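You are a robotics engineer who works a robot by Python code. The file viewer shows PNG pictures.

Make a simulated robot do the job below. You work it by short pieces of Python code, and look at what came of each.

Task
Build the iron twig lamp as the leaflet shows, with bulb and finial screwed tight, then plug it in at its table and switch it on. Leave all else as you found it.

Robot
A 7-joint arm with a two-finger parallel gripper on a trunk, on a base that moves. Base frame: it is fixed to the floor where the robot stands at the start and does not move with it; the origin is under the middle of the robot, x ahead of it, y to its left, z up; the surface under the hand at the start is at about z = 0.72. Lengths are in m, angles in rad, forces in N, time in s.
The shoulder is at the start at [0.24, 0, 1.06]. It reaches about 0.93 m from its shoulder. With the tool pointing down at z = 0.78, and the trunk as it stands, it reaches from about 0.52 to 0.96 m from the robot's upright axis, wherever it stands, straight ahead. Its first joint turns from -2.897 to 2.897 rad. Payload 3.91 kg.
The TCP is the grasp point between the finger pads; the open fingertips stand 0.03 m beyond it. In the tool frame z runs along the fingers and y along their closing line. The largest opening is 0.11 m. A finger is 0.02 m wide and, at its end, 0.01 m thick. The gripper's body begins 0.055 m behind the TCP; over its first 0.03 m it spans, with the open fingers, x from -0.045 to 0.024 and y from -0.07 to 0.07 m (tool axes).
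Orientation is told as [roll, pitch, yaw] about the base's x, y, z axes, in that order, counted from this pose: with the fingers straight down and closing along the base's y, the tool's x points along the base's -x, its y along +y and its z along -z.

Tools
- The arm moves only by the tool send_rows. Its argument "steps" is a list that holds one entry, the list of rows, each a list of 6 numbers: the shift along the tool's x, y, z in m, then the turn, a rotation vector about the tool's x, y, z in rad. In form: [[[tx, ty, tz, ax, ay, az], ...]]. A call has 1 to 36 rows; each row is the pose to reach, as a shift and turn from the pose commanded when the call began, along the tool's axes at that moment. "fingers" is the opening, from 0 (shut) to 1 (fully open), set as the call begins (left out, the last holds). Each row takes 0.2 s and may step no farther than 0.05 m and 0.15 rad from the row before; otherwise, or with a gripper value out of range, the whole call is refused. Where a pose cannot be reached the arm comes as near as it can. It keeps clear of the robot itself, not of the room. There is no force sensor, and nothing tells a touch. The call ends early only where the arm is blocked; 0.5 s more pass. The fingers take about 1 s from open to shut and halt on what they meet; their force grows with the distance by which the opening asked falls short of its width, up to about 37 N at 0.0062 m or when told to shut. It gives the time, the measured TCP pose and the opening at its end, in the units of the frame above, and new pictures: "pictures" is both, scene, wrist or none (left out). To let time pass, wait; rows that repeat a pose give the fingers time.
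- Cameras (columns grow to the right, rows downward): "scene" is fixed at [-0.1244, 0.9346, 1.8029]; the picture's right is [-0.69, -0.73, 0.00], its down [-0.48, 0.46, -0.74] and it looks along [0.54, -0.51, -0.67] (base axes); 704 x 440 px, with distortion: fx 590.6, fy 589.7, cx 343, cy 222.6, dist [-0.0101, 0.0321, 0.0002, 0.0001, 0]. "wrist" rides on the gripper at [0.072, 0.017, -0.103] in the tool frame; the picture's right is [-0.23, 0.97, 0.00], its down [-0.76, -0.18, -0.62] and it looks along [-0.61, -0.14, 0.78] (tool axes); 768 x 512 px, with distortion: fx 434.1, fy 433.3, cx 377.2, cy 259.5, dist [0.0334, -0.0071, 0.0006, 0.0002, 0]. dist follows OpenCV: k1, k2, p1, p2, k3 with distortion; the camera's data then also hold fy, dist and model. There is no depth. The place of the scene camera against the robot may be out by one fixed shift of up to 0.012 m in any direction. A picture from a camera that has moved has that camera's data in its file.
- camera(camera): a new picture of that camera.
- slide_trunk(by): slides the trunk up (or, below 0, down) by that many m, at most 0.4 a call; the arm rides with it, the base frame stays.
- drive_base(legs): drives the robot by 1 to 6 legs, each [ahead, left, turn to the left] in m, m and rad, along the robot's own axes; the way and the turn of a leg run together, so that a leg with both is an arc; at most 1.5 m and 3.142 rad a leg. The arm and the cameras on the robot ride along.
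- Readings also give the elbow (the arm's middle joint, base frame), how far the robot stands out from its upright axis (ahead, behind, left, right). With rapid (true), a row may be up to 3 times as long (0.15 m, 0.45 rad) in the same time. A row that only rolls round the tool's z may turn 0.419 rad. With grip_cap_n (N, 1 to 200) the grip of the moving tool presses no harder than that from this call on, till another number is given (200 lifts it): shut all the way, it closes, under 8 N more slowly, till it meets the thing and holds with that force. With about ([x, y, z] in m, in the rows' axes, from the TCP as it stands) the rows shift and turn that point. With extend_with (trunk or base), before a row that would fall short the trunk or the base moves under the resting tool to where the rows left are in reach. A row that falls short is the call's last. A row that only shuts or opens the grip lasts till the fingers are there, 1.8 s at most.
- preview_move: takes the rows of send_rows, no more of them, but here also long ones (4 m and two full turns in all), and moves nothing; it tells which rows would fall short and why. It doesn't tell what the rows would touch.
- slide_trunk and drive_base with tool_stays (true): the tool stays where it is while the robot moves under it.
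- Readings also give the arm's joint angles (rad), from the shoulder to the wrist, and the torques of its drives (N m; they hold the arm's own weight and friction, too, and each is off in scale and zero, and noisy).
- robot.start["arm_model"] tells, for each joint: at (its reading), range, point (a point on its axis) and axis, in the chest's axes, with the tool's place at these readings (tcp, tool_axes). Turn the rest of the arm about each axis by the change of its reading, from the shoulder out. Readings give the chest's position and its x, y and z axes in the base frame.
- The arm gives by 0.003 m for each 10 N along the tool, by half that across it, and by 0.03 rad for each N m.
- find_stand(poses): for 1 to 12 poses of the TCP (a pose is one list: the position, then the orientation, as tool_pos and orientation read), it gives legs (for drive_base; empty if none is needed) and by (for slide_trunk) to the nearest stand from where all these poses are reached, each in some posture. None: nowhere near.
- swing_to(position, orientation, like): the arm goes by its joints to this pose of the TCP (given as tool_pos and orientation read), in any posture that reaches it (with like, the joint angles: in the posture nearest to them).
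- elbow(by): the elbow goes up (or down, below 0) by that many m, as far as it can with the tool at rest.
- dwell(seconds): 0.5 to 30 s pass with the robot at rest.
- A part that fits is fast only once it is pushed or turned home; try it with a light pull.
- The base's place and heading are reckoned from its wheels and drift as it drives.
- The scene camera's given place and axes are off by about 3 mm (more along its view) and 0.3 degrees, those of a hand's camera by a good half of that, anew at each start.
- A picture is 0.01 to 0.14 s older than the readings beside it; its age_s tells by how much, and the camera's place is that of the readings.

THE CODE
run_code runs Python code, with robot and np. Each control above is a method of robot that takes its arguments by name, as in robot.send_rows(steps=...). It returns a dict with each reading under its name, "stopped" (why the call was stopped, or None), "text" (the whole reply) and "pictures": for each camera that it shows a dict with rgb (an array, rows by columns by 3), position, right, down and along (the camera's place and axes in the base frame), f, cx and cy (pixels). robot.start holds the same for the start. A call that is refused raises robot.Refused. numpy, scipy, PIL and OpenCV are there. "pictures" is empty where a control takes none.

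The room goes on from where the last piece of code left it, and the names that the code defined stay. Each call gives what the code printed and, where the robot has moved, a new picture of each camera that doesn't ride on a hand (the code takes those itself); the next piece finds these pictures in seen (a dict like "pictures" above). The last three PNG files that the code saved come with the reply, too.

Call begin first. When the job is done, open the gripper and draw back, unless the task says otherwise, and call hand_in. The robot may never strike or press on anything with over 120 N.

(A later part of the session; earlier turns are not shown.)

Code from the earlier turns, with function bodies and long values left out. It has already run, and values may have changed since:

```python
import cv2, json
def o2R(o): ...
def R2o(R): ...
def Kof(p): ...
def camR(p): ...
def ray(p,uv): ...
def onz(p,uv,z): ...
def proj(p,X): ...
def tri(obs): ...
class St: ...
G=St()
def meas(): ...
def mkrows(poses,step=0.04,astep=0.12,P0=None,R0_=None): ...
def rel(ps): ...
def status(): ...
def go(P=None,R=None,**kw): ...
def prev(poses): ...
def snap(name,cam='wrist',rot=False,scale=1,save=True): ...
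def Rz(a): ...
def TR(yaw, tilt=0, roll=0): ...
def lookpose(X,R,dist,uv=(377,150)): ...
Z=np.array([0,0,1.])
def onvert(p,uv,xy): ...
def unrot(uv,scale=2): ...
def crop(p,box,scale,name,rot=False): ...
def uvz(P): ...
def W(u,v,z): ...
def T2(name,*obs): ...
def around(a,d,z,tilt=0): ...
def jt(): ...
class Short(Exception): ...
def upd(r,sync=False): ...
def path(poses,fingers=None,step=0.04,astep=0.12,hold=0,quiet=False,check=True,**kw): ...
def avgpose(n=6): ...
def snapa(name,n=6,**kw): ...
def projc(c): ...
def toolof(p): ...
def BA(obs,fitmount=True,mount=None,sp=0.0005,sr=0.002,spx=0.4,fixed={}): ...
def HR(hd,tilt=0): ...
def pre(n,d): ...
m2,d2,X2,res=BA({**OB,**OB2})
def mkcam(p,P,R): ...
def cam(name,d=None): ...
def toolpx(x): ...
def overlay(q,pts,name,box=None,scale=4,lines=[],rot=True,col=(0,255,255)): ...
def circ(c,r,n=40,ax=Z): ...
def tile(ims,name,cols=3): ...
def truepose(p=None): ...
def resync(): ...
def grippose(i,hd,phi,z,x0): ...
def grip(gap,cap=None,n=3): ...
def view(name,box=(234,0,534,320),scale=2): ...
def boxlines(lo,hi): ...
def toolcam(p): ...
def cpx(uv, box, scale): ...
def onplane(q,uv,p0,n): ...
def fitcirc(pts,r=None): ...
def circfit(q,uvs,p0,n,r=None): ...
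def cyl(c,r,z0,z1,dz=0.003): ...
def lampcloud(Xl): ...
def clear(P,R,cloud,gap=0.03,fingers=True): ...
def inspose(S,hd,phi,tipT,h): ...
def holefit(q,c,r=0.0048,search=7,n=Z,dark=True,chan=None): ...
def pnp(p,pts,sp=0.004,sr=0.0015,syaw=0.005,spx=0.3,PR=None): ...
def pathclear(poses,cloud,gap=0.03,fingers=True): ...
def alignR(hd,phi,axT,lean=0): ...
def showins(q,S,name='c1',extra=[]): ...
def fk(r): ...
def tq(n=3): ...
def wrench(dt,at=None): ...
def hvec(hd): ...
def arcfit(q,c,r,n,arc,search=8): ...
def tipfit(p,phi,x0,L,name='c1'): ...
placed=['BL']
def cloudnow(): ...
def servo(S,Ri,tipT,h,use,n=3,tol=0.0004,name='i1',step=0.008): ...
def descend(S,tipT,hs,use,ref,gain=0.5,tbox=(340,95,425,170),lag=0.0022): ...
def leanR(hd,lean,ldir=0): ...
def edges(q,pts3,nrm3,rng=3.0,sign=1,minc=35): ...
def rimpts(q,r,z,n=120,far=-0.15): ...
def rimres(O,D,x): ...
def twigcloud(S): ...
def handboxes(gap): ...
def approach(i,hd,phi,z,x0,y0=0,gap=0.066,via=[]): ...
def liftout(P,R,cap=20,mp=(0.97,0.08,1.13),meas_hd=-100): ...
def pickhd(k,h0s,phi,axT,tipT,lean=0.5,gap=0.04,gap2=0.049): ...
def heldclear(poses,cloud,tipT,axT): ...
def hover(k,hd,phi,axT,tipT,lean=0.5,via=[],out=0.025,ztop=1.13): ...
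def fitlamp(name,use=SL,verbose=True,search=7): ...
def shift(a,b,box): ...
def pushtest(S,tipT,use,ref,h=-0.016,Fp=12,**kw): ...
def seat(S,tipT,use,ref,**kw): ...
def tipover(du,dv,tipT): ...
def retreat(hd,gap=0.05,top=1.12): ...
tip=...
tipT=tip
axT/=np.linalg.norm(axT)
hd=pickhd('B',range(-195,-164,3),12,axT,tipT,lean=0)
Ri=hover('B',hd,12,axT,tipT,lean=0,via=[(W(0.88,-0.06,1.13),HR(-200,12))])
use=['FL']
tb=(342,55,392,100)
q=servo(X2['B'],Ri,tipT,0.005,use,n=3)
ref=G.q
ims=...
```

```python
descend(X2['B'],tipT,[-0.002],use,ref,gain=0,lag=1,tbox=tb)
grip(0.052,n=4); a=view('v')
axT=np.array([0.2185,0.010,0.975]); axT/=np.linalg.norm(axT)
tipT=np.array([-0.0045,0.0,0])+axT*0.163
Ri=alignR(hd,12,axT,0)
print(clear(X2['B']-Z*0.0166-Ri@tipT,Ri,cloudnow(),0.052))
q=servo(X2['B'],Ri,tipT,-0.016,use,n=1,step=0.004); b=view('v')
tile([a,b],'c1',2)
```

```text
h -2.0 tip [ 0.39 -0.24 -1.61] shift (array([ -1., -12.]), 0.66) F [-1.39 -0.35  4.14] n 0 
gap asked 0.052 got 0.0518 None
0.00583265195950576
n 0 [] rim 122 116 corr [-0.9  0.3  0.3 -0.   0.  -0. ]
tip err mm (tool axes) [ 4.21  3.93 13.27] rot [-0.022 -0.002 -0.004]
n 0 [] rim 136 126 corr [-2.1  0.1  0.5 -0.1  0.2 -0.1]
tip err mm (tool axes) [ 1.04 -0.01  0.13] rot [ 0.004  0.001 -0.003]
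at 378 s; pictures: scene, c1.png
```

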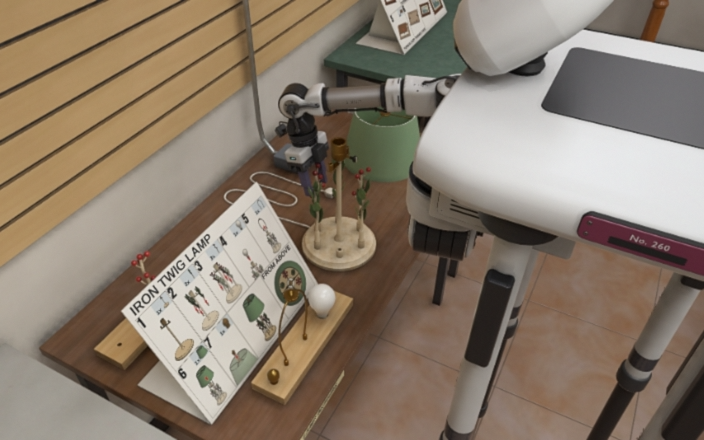

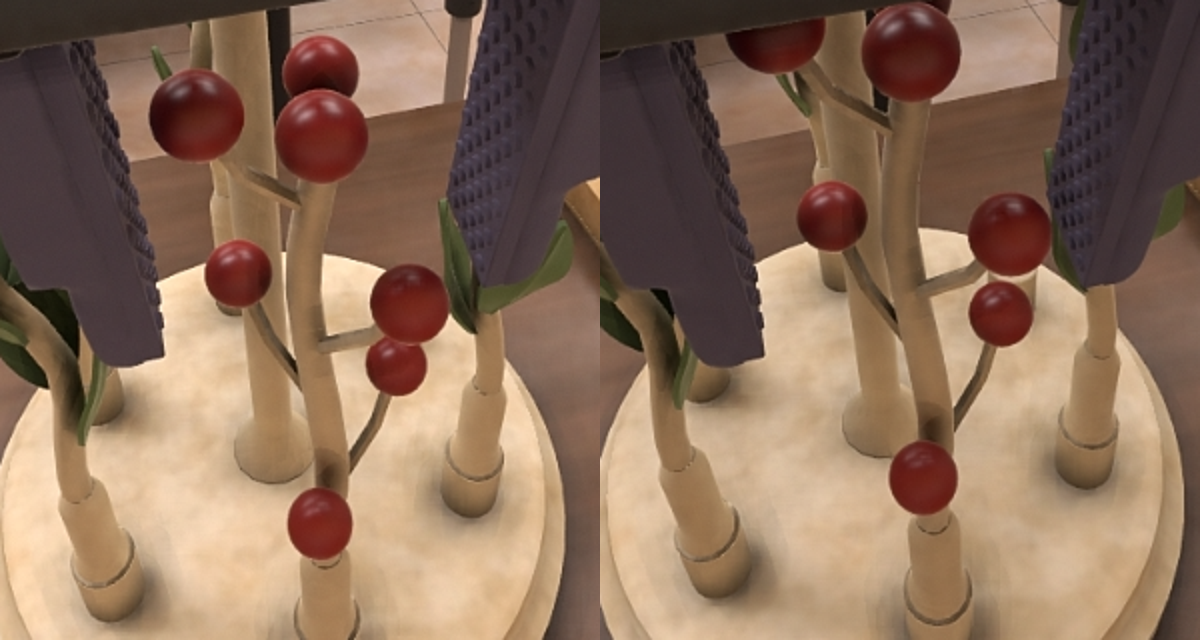

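```python
hd=-197; Ri=alignR(hd,12,axT,0)
print(clear(X2['B']-Z*0.0166-Ri@tipT,Ri,cloudnow(),0.052))
q=servo(X2['B'],Ri,tipT,-0.0162,use,n=2,step=0.004); a=view('v'); G.t0=tq(3)
grip(0,cap=4,n=6); print(wrench(tq(2)-G.t0)[:3]); grip(0,cap=14,n=4); print(wrench(tq(2)-G.t0)[:3]); b=view('v')
tile([a,b],'c1',2)
```

```text
0.0035210879572698766
n 0 [] rim 136 126 corr [-2.1  0.1  0.5 -0.1  0.2 -0.1]
tip err mm (tool axes) [ 1.08 -0.01  0.33] rot [ 0.004  0.    -0.247]
n 1 ['FL'] rim 108 98 corr [-0.4  0.4  0.4 -0.2  0.4 -0.8]
tip err mm (tool axes) [-0.61 -0.08  0.5 ] rot [ 0.002 -0.003  0.002]
n 1 ['FL'] rim 112 99 corr [-0.4  0.4  0.3 -0.2  0.4 -1. ]
tip err mm (tool axes) [-0.4  -0.36  0.45] rot [ 0.003 -0.003  0.001]
gap asked 0 got 0.0406 None
[-0.04  0.05 -0.59]
gap asked 0 got 0.0402 None
[ 0.01  0.09 -0.38]
at 385 s; pictures: scene, c1.png
```

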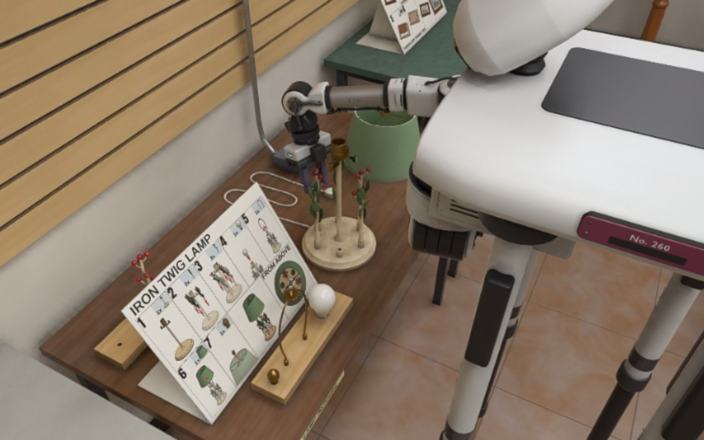

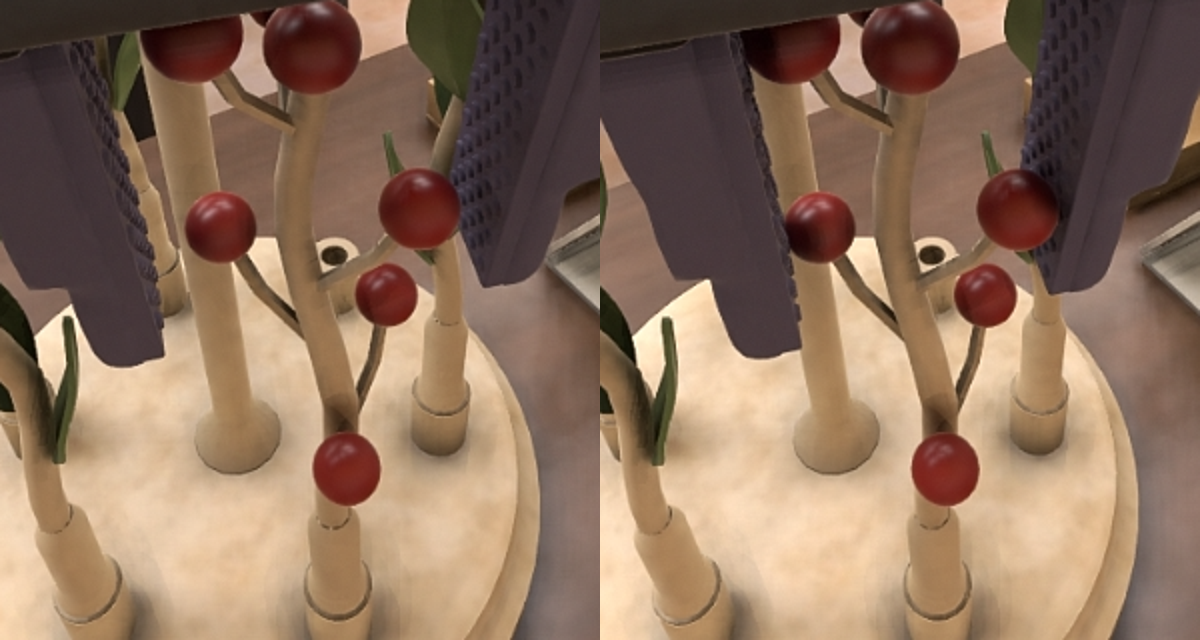

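```python
tb=(335,65,390,110)
def press_check(S,tipT,use,ref,h0,Fp=10.5,Fpull=-1.8,**kw):
    h=h0
    while h>h0-0.009:
        h-=0.0014; descend(S,tipT,[h],use,ref,gain=0,lag=1,**kw); F=wrench(tq(2)-G.t0)
        if F[2]>Fp: break
    zs=(G.q['TP']+G.q['TRm']@tipT-S)[2]; print('seat',zs*1000,F[:3])
    for i in range(12):
        h+=0.0014 if F[2]>5 else 0.0006
        descend(S,tipT,[h],use,ref,gain=0,lag=1,**kw)
        z2=(G.q['TP']+G.q['TRm']@tipT-S)[2]; F=(wrench(tq(2)-G.t0)+wrench(tq(1)-G.t0))/2
        if F[2]<Fpull or z2-zs>0.0006: break
    print('pull',F[:3],'moved',(z2-zs)*1000)
    descend(S,tipT,[h-0.0015],use,ref,gain=0,lag=1,**kw)
    return z2-zs<0.0005 and F[2]<Fpull
ref=G.q=fitlamp('i2',use); G.P,G.R=ref['TP'],ref['TRm']
ok=press_check(X2['B'],tipT,use,ref,(G.P+G.R@tipT-X2['B'])[2],tbox=tb); print(ok)
a=view('r0')
if ok:
    grip(0.05,n=4); b=view('r1'); tile([a,b],'c1',2)
```

```text
n 1 ['FL'] rim 117 106 corr [-0.2  0.9 -0.1 -0.   0.5 -0.6]
h -17.5 tip [  0.49  -0.3  -15.85] shift (array([0.06, 0.02]), 1.0) F [ 1.75 -0.45  3.54] n 1 
h -18.9 tip [  0.62  -0.29 -15.88] shift (array([0.15, 0.21]), 1.0) F [0.31 0.32 7.74] n 1 
h -20.3 tip [  0.99  -0.28 -16.05] shift (array([0.67, 0.69]), 0.99) F [ 0.06  0.69 10.76] n 1 
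h -21.7 tip [  1.27  -0.09 -16.5 ] shift (array([1.06, 1.28]), 1.0) F [ 0.61  0.61 12.68] n 1 
seat -16.502094765181162 [ 1.27  0.97 13.5 ]
h -20.3 tip [  1.29  -0.09 -16.68] shift (array([1.11, 1.6 ]), 0.99) F [-0.47  1.38 11.32] n 1 
h -18.9 tip [  1.26  -0.09 -16.71] shift (array([1.25, 1.54]), 0.99) F [-1.12  0.56  5.58] n 1 
h -17.5 tip [  0.79  -0.32 -16.92] shift (array([1.41, 1.51]), 0.99) F [1.38 0.21 2.73] n 1 
h -16.9 tip [  1.09  -0.08 -16.65] shift (array([1.4 , 1.48]), 0.99) F [-0.14  0.61  0.73] n 1 
h -16.3 tip [  1.16   0.09 -16.73] shift (array([1.47, 1.25]), 0.99) F [ 2.46  0.25 -6.72] n 1 
h -15.7 tip [  0.67   0.11 -16.07] shift (array([1.72, 0.99]), 1.0) F [ 0.23  0.59 -0.12] n 1 
h -15.1 tip [  0.56   0.07 -15.15] shift (array([1.74, 0.87]), 1.0) F [-0.09  0.73 -0.34] n 1 
pull [0.395 0.78  0.135] moved 1.3545607331397758
h -16.6 tip [  0.92   0.24 -16.59] shift (array([1.74, 0.84]), 1.0) F [-1.38  1.62  0.02] n 1 
False
at 404 s; pictures: scene
```

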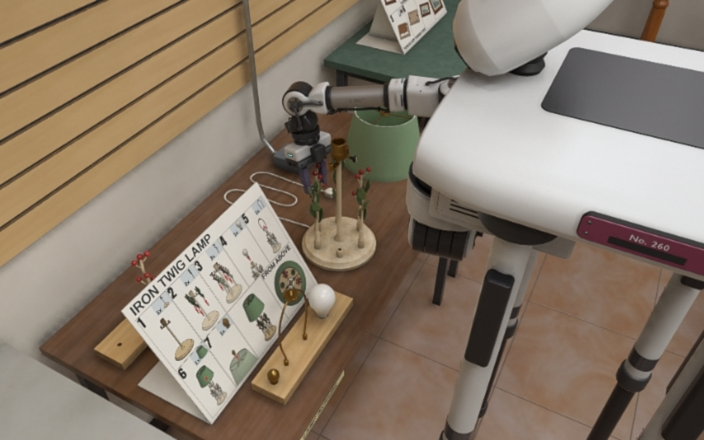

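```python
for h in (-0.018,-0.0195,-0.0205,-0.019,-0.018):
    descend(X2['B'],tipT,[h],use,ref,gain=0,lag=1,tbox=tb)
a=view('r0'); grip(0.05,n=4); b=view('r1'); tile([a,b],'c1',2)
```

```text
h -18.0 tip [  0.91   0.24 -16.6 ] shift (array([1.66, 0.88]), 1.0) F [2.7  0.69 2.93] n 1 
h -19.5 tip [  0.91   0.27 -16.55] shift (array([1.69, 0.85]), 1.0) F [1.63 0.99 8.01] n 1 
h -20.5 tip [  0.92   0.23 -16.62] shift (array([1.72, 0.93]), 1.0) F [ 1.48  1.01 11.14] n 1 
h -19.0 tip [  0.92   0.23 -16.61] shift (array([1.73, 0.89]), 1.0) F [1.19 1.27 8.4 ] n 1 
h -18.0 tip [  0.93   0.22 -16.61] shift (array([1.73, 0.96]), 1.0) F [1.43 1.04 5.9 ] n 1 
gap asked 0.05 got 0.05 None
at 409 s; pictures: scene, c1.png
```

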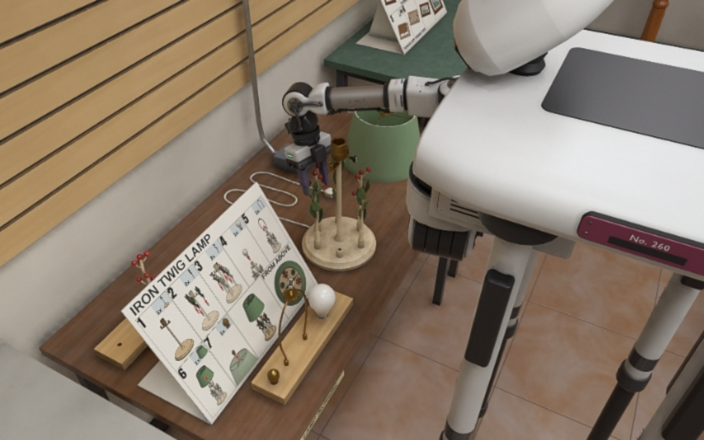

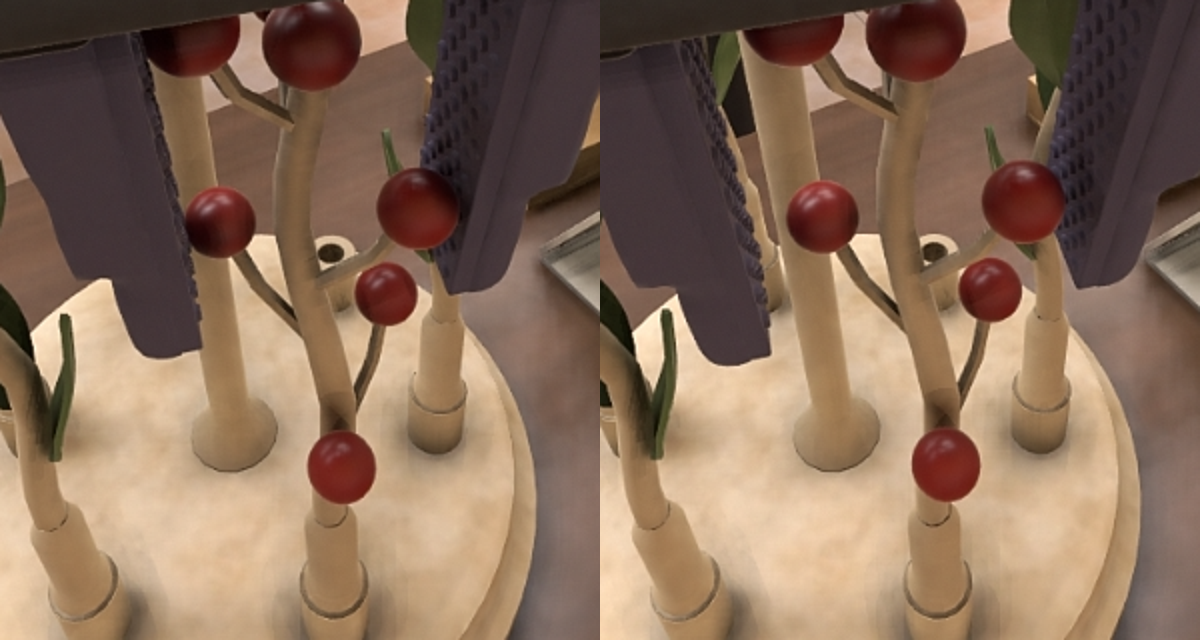

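```python
q=fitlamp('r1',use,verbose=False); G.P,G.R=q['TP'],q['TRm']
retreat(hd); placed.append('B')
P,R=approach(3,-270,12,0.891,-0.0042,y0=0.0,via=[(W(0.88,0.05,1.13),HR(-230,11))])
def reds(p,box=(300,60,470,300)):
    g=p['rgb'].astype(float)+3; mk=((g[...,0]/g[...,1])>2.0).astype(np.uint8); mk=cv2.morphologyEx(mk,cv2.MORPH_CLOSE,np.ones((5,5)))
    cs,_=cv2.findContours(mk,cv2.RETR_EXTERNAL,cv2.CHAIN_APPROX_NONE); out=[]
    for c in cs:
        (x,y),r=cv2.minEnclosingCircle(c)
        if r>8 and box[0]<x<box[2] and box[1]<y<box[3]: out.append((round((533-x)*2),round((319-y)*2),round(r*2),round(cv2.contourArea(c)/np.pi/r/r,2)))
    return out
a=view('g6'); print(reds(G.pics['g6'])); tile([a],'c1',1)
```

```text
n 1 ['FL'] rim 113 104 corr [-0.2  0.7  0.1  0.3  0.3  0.6]
clear [8, 10, 14, 17, 21, 26, 30, 35, 44, 55, 68, 75, 75, 78, 84, 92]
t=412.9 pos [0.8086 0.1959 1.1222] ori [-0.012 -0.221 -3.11 ] gap 0.05 err mm [-3.3 -0.6  2.2] aerr [ 0.    -0.002 -0.001] stop None
clear 0.08722595511696571
t=419.0 pos [0.8175 0.6395 0.8905] ori [-0.001 -0.215  1.898] gap 0.0659 err mm [-3.9  1.4  0.4] aerr [ 0.006  0.001 -0.002] stop None
err [-0.7  1.6  0.1]
[(184, 55, 51, 0.75), (294, 56, 64, 0.53), (418, 227, 42, 0.83), (218, 243, 37, 0.86), (386, 308, 31, 0.87), (345, 485, 36, 0.88)]
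at 419 s; pictures: scene, c1.png
```

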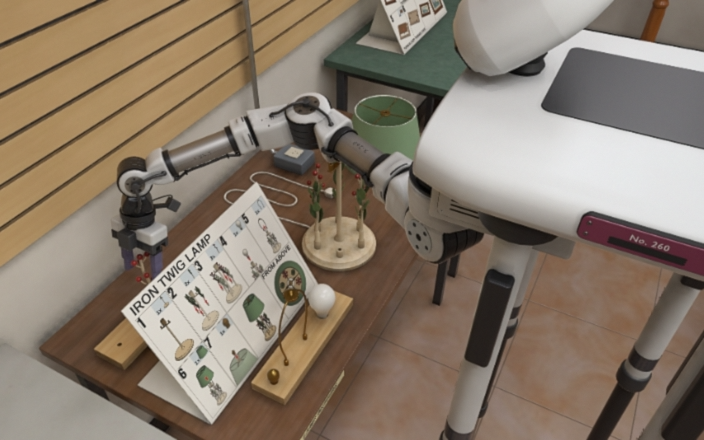

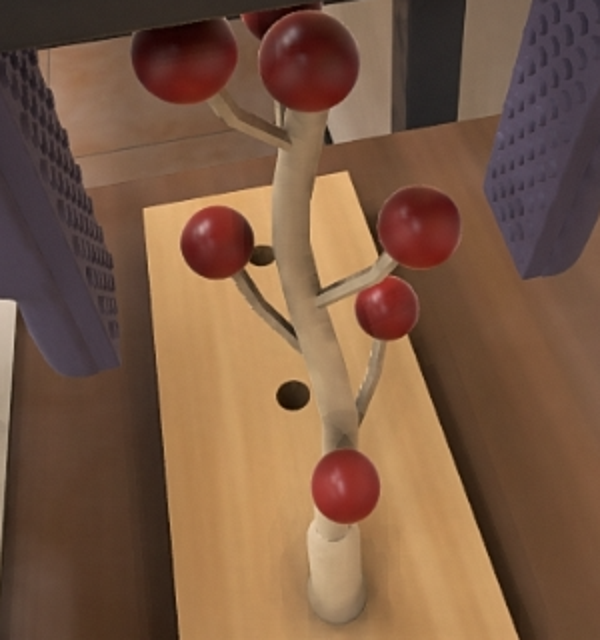

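```python
P=P-hvec(-270)*0.0034; go(P,R,hold=2)
a=view('g6'); rr=reds(G.pics['g6']); print(rr)
cy=[r_[1] for r_ in rr if 390<r_[0]<440 and 170<r_[1]<250][0]
if abs(cy-206)>4:
    P=P-hvec(-270)*(cy-206)*0.00017; go(P,R,hold=2); a=view('g6'); print(reds(G.pics['g6']))
grip(0,cap=4,n=8); b=view('g7'); print(reds(G.pics['g7']))
tile([a,b],'c2',2)
```

```text
t=419.7 pos [0.8195 0.634  0.8905] ori [-0.002 -0.215  1.898] gap 0.0659 err mm [-3.  -0.9  0.4] aerr [ 0.006 -0.    -0.002] stop None
[(297, 44, 56, 0.58), (415, 209, 39, 0.92), (217, 226, 35, 0.9), (384, 290, 32, 0.8), (342, 466, 35, 0.89)]
gap asked 0 got 0.0404 None
[(188, 42, 51, 0.55), (310, 51, 46, 0.76), (417, 210, 40, 0.91), (217, 226, 35, 0.9), (385, 295, 32, 0.83), (343, 466, 35, 0.89)]
at 424 s; pictures: scene, c2.png
```

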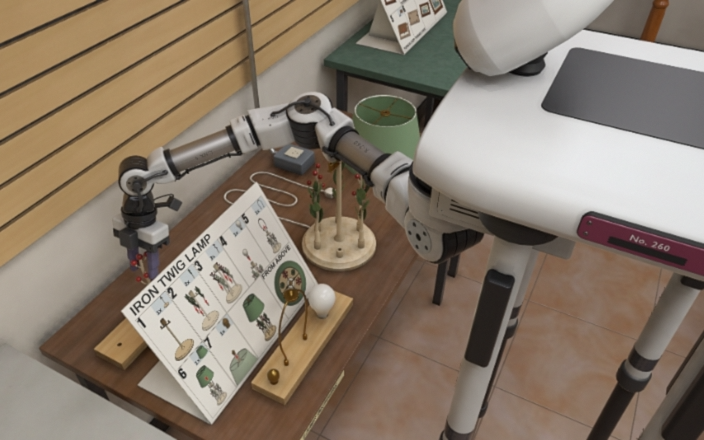

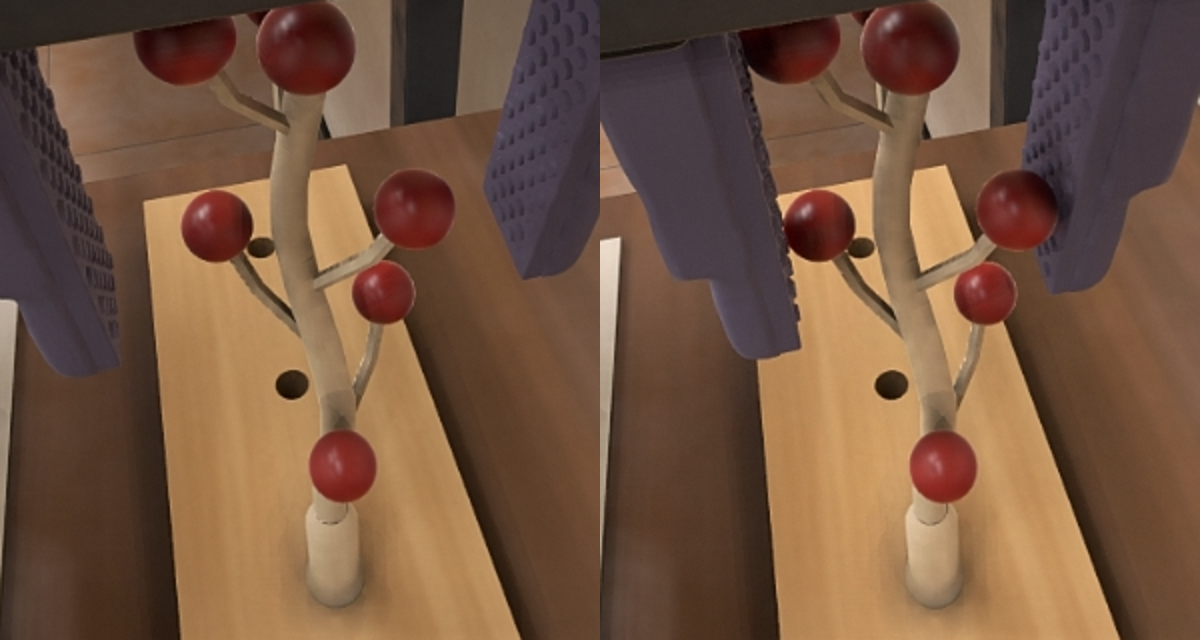

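```python
p=liftout(P,R,cap=16,mp=(0.95,-0.06,1.13),meas_hd=-250); print(G.footz)
tip,fl=tipfit(p,12,-0.0035,G.footz,name='c2'); print(reds(p))
tipT=tip; axT=np.array([0.2155+(tip[0]-0.0299)/0.178,0.015+(tip[1]-0.0038)/0.178-0.003,0.976]); axT/=np.linalg.norm(axT); print(axT)
hd=pickhd('FL',range(-96,-74,3),12,axT,tipT,lean=0)
Ri=hover('FL',hd,12,axT,tipT,lean=0,via=[(W(0.93,0.0,1.17),HR(-150,12)),(W(0.80,0.045,1.18),HR(-100,12))],ztop=1.16)
use=[]
q=servo(X2['FL'],Ri,tipT,0.005,use,n=3); G.t0=tq(3); ref=G.q; print(shift(G.pics['tip'],ref,tb),clear(q['TP'],q['TRm'],cloudnow(),0.04))
a,b=showins(q,X2['FL'],None); tile([a,view('v')],'c1',2)
```

```text
gap asked 0 got 0.0402 None
t=431.8 pos [0.915  0.2482 1.1292] ori [-0.004 -0.193  2.248] gap 0.0402 err mm [-3.4 -2.  -0.8] aerr [ 0.003 -0.002 -0.002] stop None
0.14530526686720113
tip [0.0299 0.002  0.1593] 0.49 flange [0.0263 0.0019 0.1412] 0.48 axis from foot [0.196  0.0055 0.9806]
[(302, 43, 56, 0.55), (417, 210, 40, 0.86), (218, 225, 34, 0.91), (382, 293, 31, 0.85), (342, 466, 35, 0.87)]
[0.2157 0.0018 0.9765]
[(-96, 1.7), (-93, 3.7), (-90, 5.5), (-87, 6.9), (-84, 7.7), (-81, 7.2), (-78, 7.0), (-75, 5.8)]
clear 0.016903379979503683 0.017769591101573785
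t=442.1 pos [0.6376 0.2327 0.9407] ori [ 0.    -0.218 -1.142] gap 0.0402 err mm [-1.3  1.4 -1.7] aerr [ 0.    -0.002 -0.005] stop None
q [ 1.658  1.703 -1.609  2.412 -1.682  1.581 -0.908] elbow uvz [ 0.3882 -0.1599  1.1836] roll room [4.014, -2.094]
n 0 [] rim 109 99 corr [-0.8 -0.3  0.1  0.  -0.  -0.1]
tip err mm (tool axes) [-11.75   6.55   8.3 ] rot [0.001 0.003 0.004]
n 0 [] rim 106 99 corr [-0.7 -0.7  0.2 -0.1 -0.1 -0.1]
tip err mm (tool axes) [ 0.09 -0.14  0.06] rot [ 0.001 -0.    -0.004]
(array([-1.13,  0.38]), 0.88) 0.00935816852810613
at 444 s; pictures: scene, c2.png, c1.png
```

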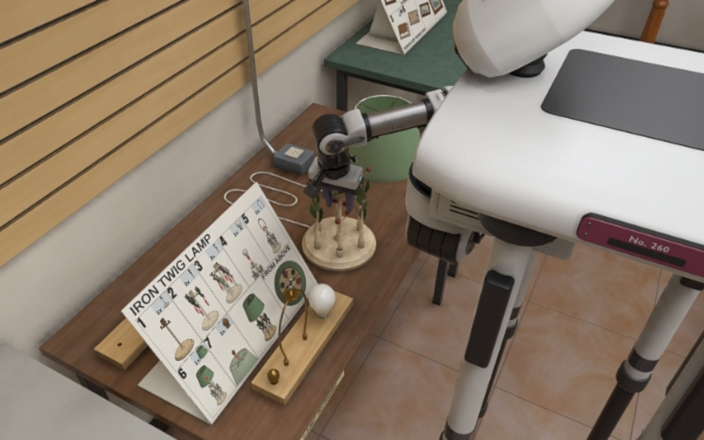

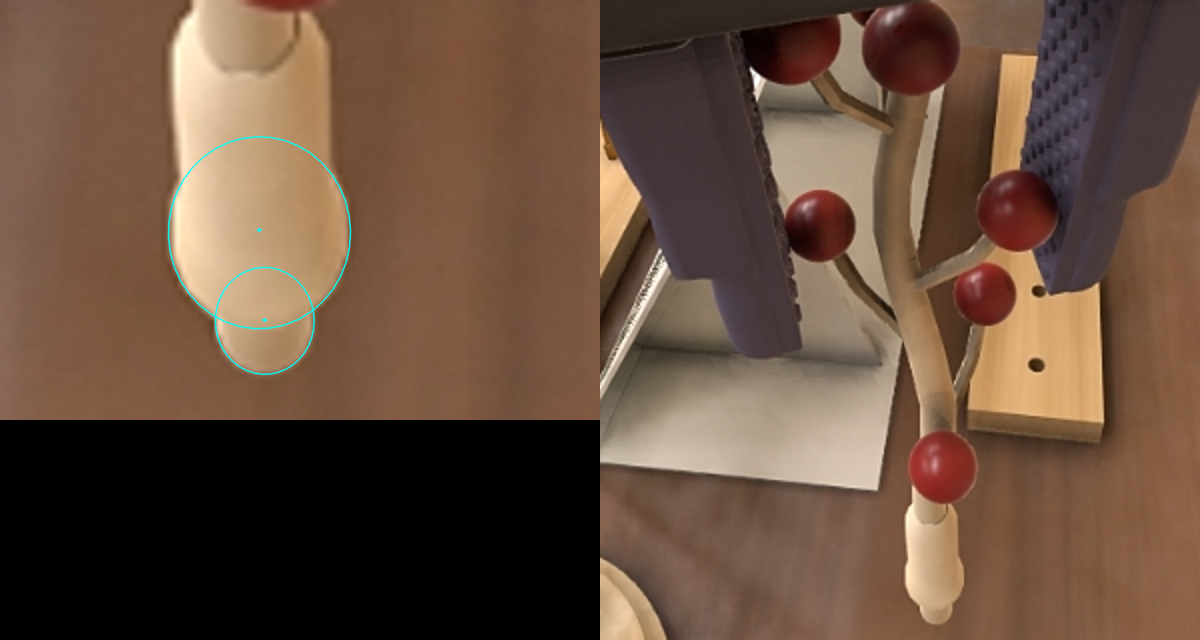

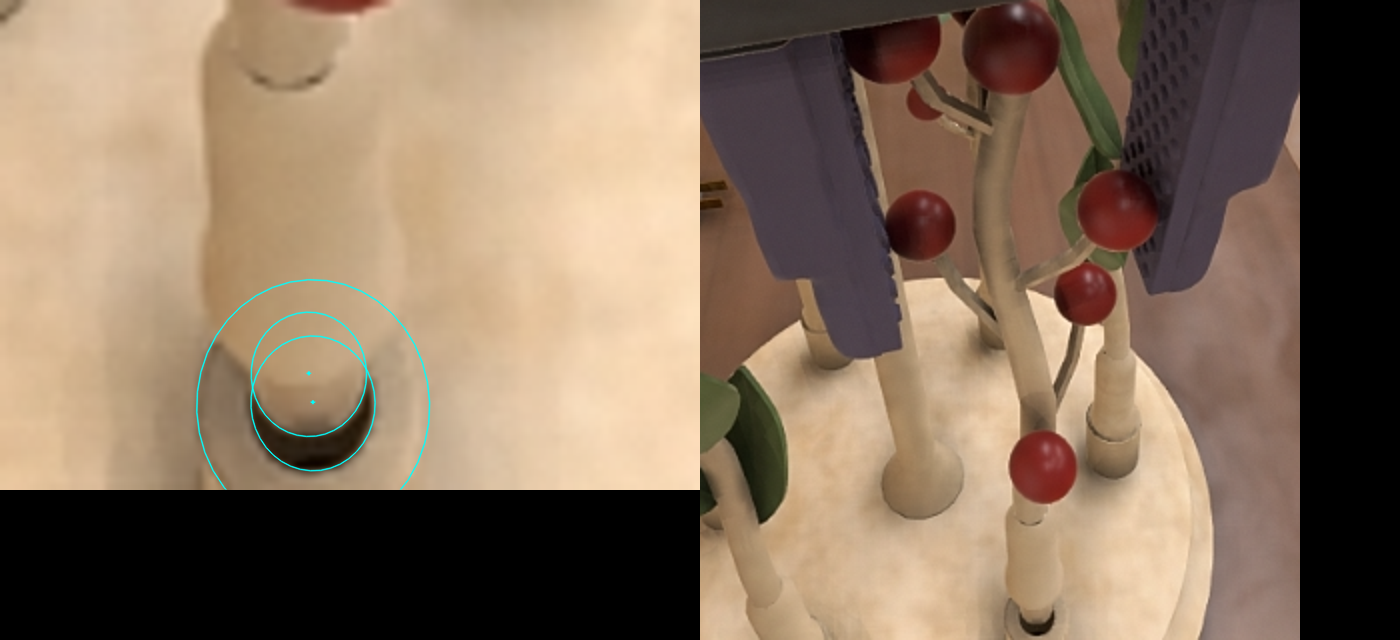

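```python
ims=descend(X2['FL'],tipT,[0.002,0.0,-0.002,-0.004,-0.007,-0.011,-0.014],use,ref,gain=0.4,tbox=tb)
if not G.lag:
    for h in (-0.0165,-0.018,-0.020,-0.0215,-0.019,-0.0178,-0.017,-0.0163):
        ims+=descend(X2['FL'],tipT,[h],use,ref,gain=0,lag=1,tbox=tb); print('      ',wrench(tq(2)-G.t0)[:3])
tile(ims[1::3][:3]+[ims[-1]],'c1',2)
```

```text
h 2.0 tip [ 0.04 -0.2   2.44] shift (array([0.04, 0.01]), 1.0) F [ 0.56 -0.21  0.36] n 0 
h 0.0 tip [ 0.02 -0.15  0.88] shift (array([ 0.23, -0.27]), 1.0) F [0.31 0.6  1.05] n 0 
h -2.0 tip [ 0.01 -0.34 -1.49] shift (array([ 0.34, -0.47]), 0.99) F [ 1.21 -0.21 -0.23] n 0 
h -4.0 tip [-0.06 -0.57 -4.08] shift (array([ 0.43, -0.59]), 0.99) F [ 1.15 -0.28 -0.35] n 0 
h -7.0 tip [-0.06 -0.54 -6.64] shift (array([ 0.44, -0.56]), 0.99) F [ 1.4  -0.42 -0.32] n 0 
h -11.0 tip [  0.02  -0.3  -10.88] shift (array([ 0.42, -0.59]), 0.99) F [ 1.84 -0.8   0.06] n 0 
h -14.0 tip [ -0.52   0.8  -13.8 ] shift (array([ 0.99, -0.51]), 0.98) F [ 2.96 -1.83  0.56] n 0 
h -16.5 tip [ -0.24   0.36 -15.8 ] shift (array([ 1.16, -0.44]), 0.98) F [ 2.22 -1.82  1.92] n 0 
       [ 4.13 -1.92  2.16]
h -18.0 tip [ -0.24   0.41 -15.86] shift (array([ 1.13, -0.37]), 0.99) F [ 4.77 -3.55  6.96] n 0 
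       [ 5.26 -3.72  8.22]
h -20.0 tip [ -0.11   0.53 -15.86] shift (array([ 1., -0.]), 0.99) F [ 7.35 -3.6  15.15] n 0 
       [ 6.98 -3.05 14.49]
h -21.5 tip [ -0.16   0.28 -16.48] shift (array([1.28, 1.04]), 0.99) F [ 7.   -3.23 16.03] n 0 
       [ 6.8  -3.   15.98]
h -19.0 tip [ -0.23   0.37 -16.58] shift (array([1.29, 1.1 ]), 0.99) F [ 4.96 -2.59  8.29] n 0 
       [ 4.37 -3.5   7.83]
h -17.8 tip [ -0.25   0.33 -16.59] shift (array([1.38, 1.1 ]), 0.99) F [ 2.68 -1.75  5.31] n 0 
       [ 3.9  -0.44  5.14]
h -17.0 tip [ -0.3    0.34 -16.56] shift (array([1.43, 1.02]), 0.98) F [3.84 0.18 2.4 ] n 0 
       [ 3.86 -0.13  1.94]
h -16.3 tip [ -0.38   0.31 -16.44] shift (array([1.45, 1.  ]), 0.98) F [ 3.67 -0.33 -0.69] n 0 
       [ 4.26  0.05 -1.11]
at 461 s; pictures: scene, c1.png
```

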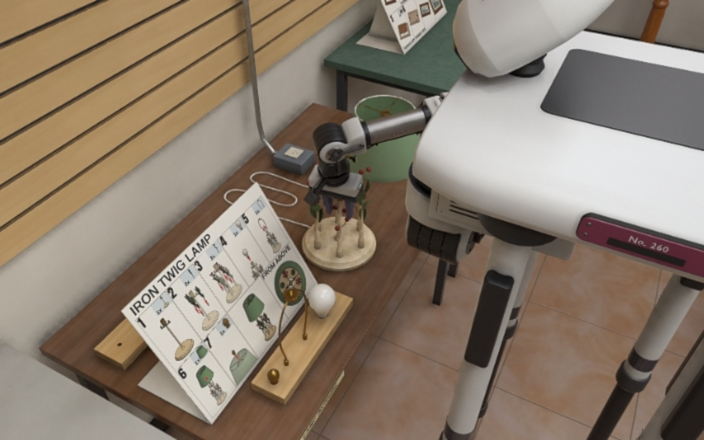

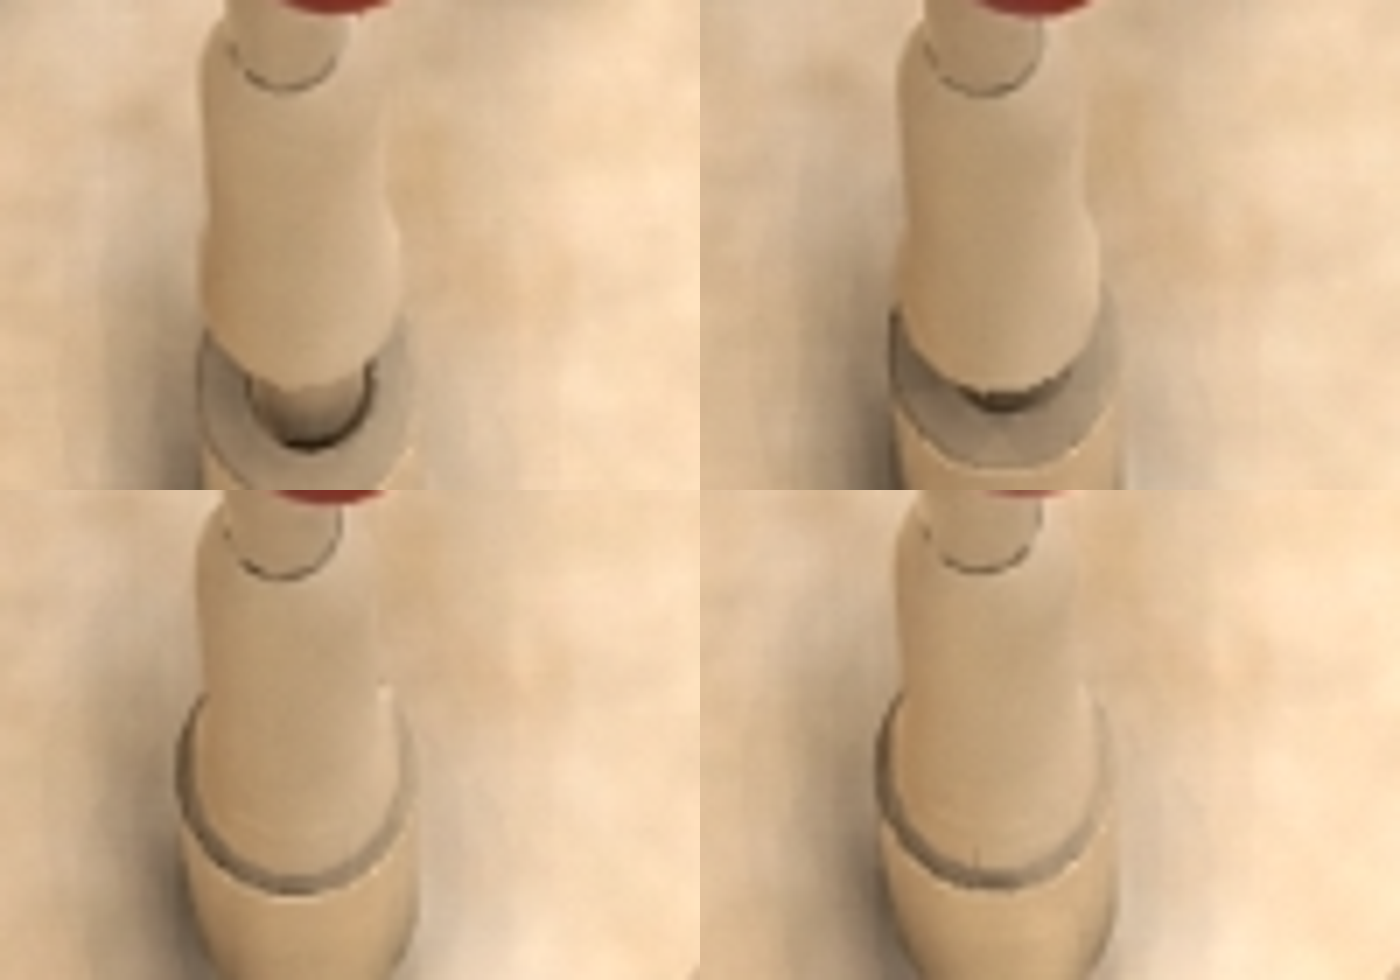

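```python
descend(X2['FL'],tipT,[-0.0185,-0.018],use,ref,gain=0,lag=1,tbox=tb)
grip(0.051,n=4); b=view('r1')
q=fitlamp('r1',use,verbose=False); G.P,G.R=q['TP'],q['TRm']
retreat(hd); placed.append('FL')
go(W(0.69,0.02,1.12),HR(-70,0),fingers=1,hold=3)
q=fitlamp('ring',[]); overlay(q,[],'c1',box=(200,0,560,320),scale=4); tile([b],'c2',1)
```

```text
h -18.5 tip [ -0.33   0.35 -16.43] shift (array([1.44, 1.05]), 0.99) F [ 3.96 -0.59  5.76] n 0 
h -18.0 tip [ -0.32   0.31 -16.41] shift (array([1.39, 1.07]), 0.99) F [ 4.72 -2.22  5.1 ] n 0 
gap asked 0.051 got 0.0509 None
n 0 [] rim 102 91 corr [ 0.4 -0.6  0.7 -0.1 -0.2 -0. ]
clear [9, 11, 13, 16, 19, 23, 27, 32, 42, 47, 48, 54, 63, 74, 82, 90]
t=468.7 pos [0.6281 0.2647 1.121 ] ori [-0.005 -0.212 -1.136] gap 0.0509 err mm [-1.5  1.8  1. ] aerr [ 0.002 -0.001  0.002] stop None
t=470.0 pos [0.6447 0.2415 1.1201] ori [ 0.007  0.003 -0.89 ] gap 0.1091 err mm [-1.8 -0.4  0.1] aerr [ 0.007 -0.004  0.003] stop None
n 0 [] rim 150 134 corr [ 0.9  0.7  0.3  0.1 -0.2  0.1]
at 470 s; pictures: scene, c1.png, c2.png
```

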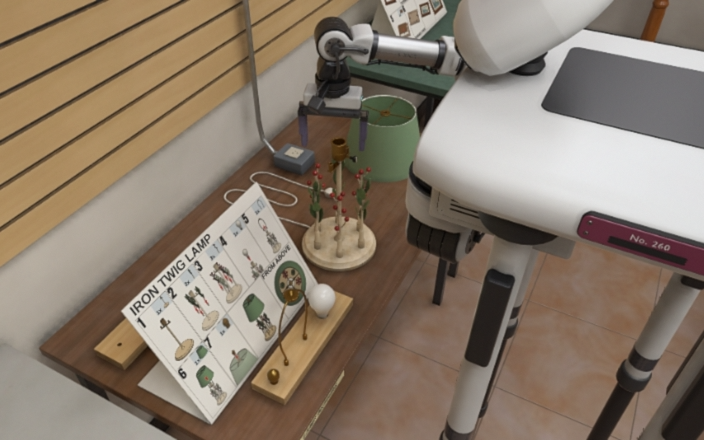

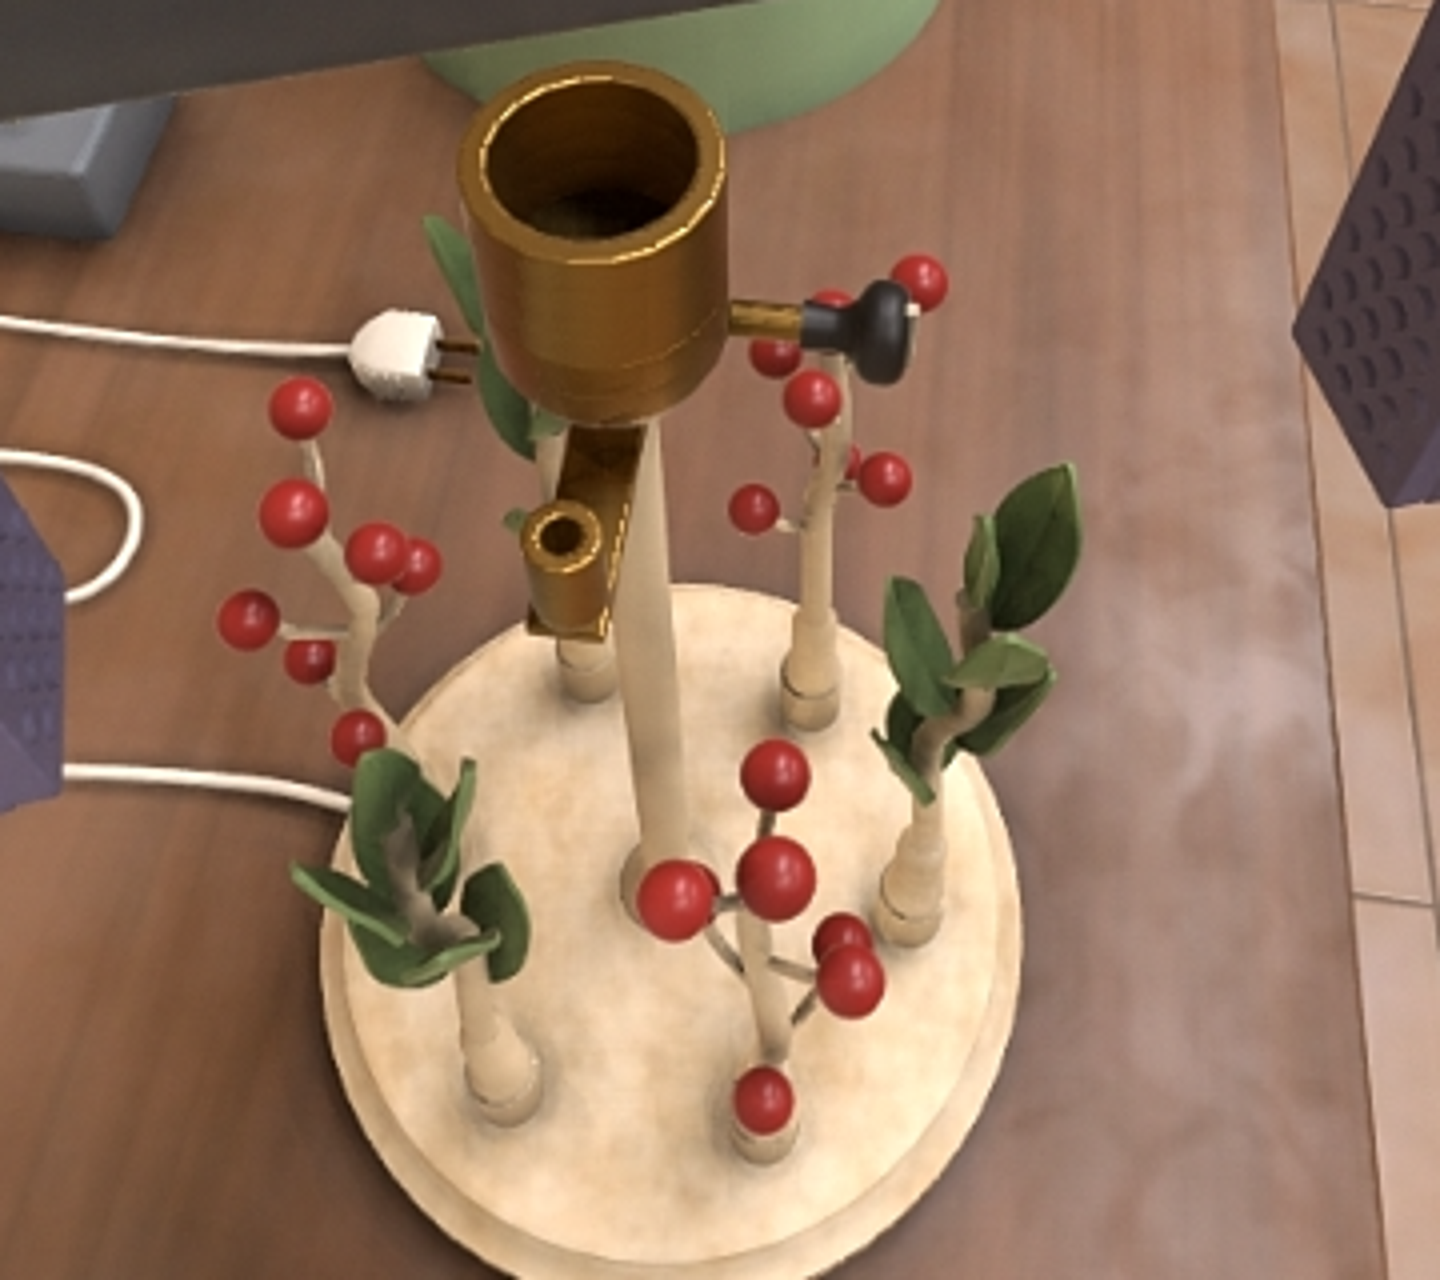

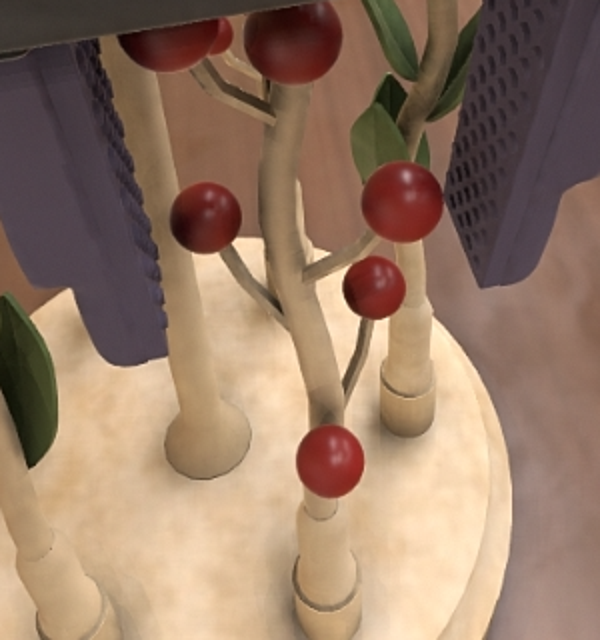

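```python
go(W(0.72,0.12,1.15),HR(-60,0))
upd(robot.drive_base(legs=[[-0.11,-0.06,0]]),True); x,y,h=G.r['robot x, y, heading']; print(uvz(np.array([x,y,0])),h); resync()
path([(W(0.60,0.08,1.05),HR(20,0)),(W(0.585,0.10,0.99),HR(40,0))],hold=2); jt()
snap('p0',rot=True,scale=2)
path([(W(0.57,0.2,1.02),HR(10,0)),(W(0.56,0.28,1.0),HR(0,0))],hold=2); jt()
snap('p1',rot=True,scale=2)
path([(W(0.60,0.42,1.0),HR(-65,0))],hold=2); jt()
snap('p2',rot=True,scale=2)
```

```text
t=471.1 pos [0.641  0.3465 1.1494] ori [ 0.003 -0.004 -0.712] gap 0.1091 err mm [-1.6  0.3 -0.6] aerr [-0.    -0.005  0.006] stop None
[0.0339 0.1317 0.    ] 0.328
t=476.9 pos [0.5207 0.2847 0.9899] ori [ 0.003 -0.001  1.03 ] gap 0.1091 err mm [-0.6  1.  -0.1] aerr [0.002 0.002 0.003] stop None
q [ 1.328  1.604 -1.405  2.419 -1.421  1.653 -2.74 ] elbow uvz [ 0.3938 -0.2025  1.1575] roll room [4.014, -0.175]
t=479.0 pos [0.438  0.4463 0.9998] ori [-0.001  0.004  0.324] gap 0.1091 err mm [-1.5  0.4 -0.2] aerr [-0.002  0.003 -0.005] stop None
q [ 0.766  1.813 -1.443  2.389 -1.307  1.48  -1.506] elbow uvz [ 0.5469 -0.0797  1.2292] roll room [4.538, -1.571]
t=481.5 pos [0.4313 0.5933 0.9987] ori [-0.005 -0.004 -0.802] gap 0.1091 err mm [-0.8  2.  -1.3] aerr [-0.006  0.001  0.003] stop None
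q [ 0.319  1.887 -1.587  2.026 -1.288  1.426 -0.325] elbow uvz [0.6078 0.0652 1.2469] roll room [3.316, -2.618]
at 482 s; pictures: scene, p0.png, p1.png, p2.png
```

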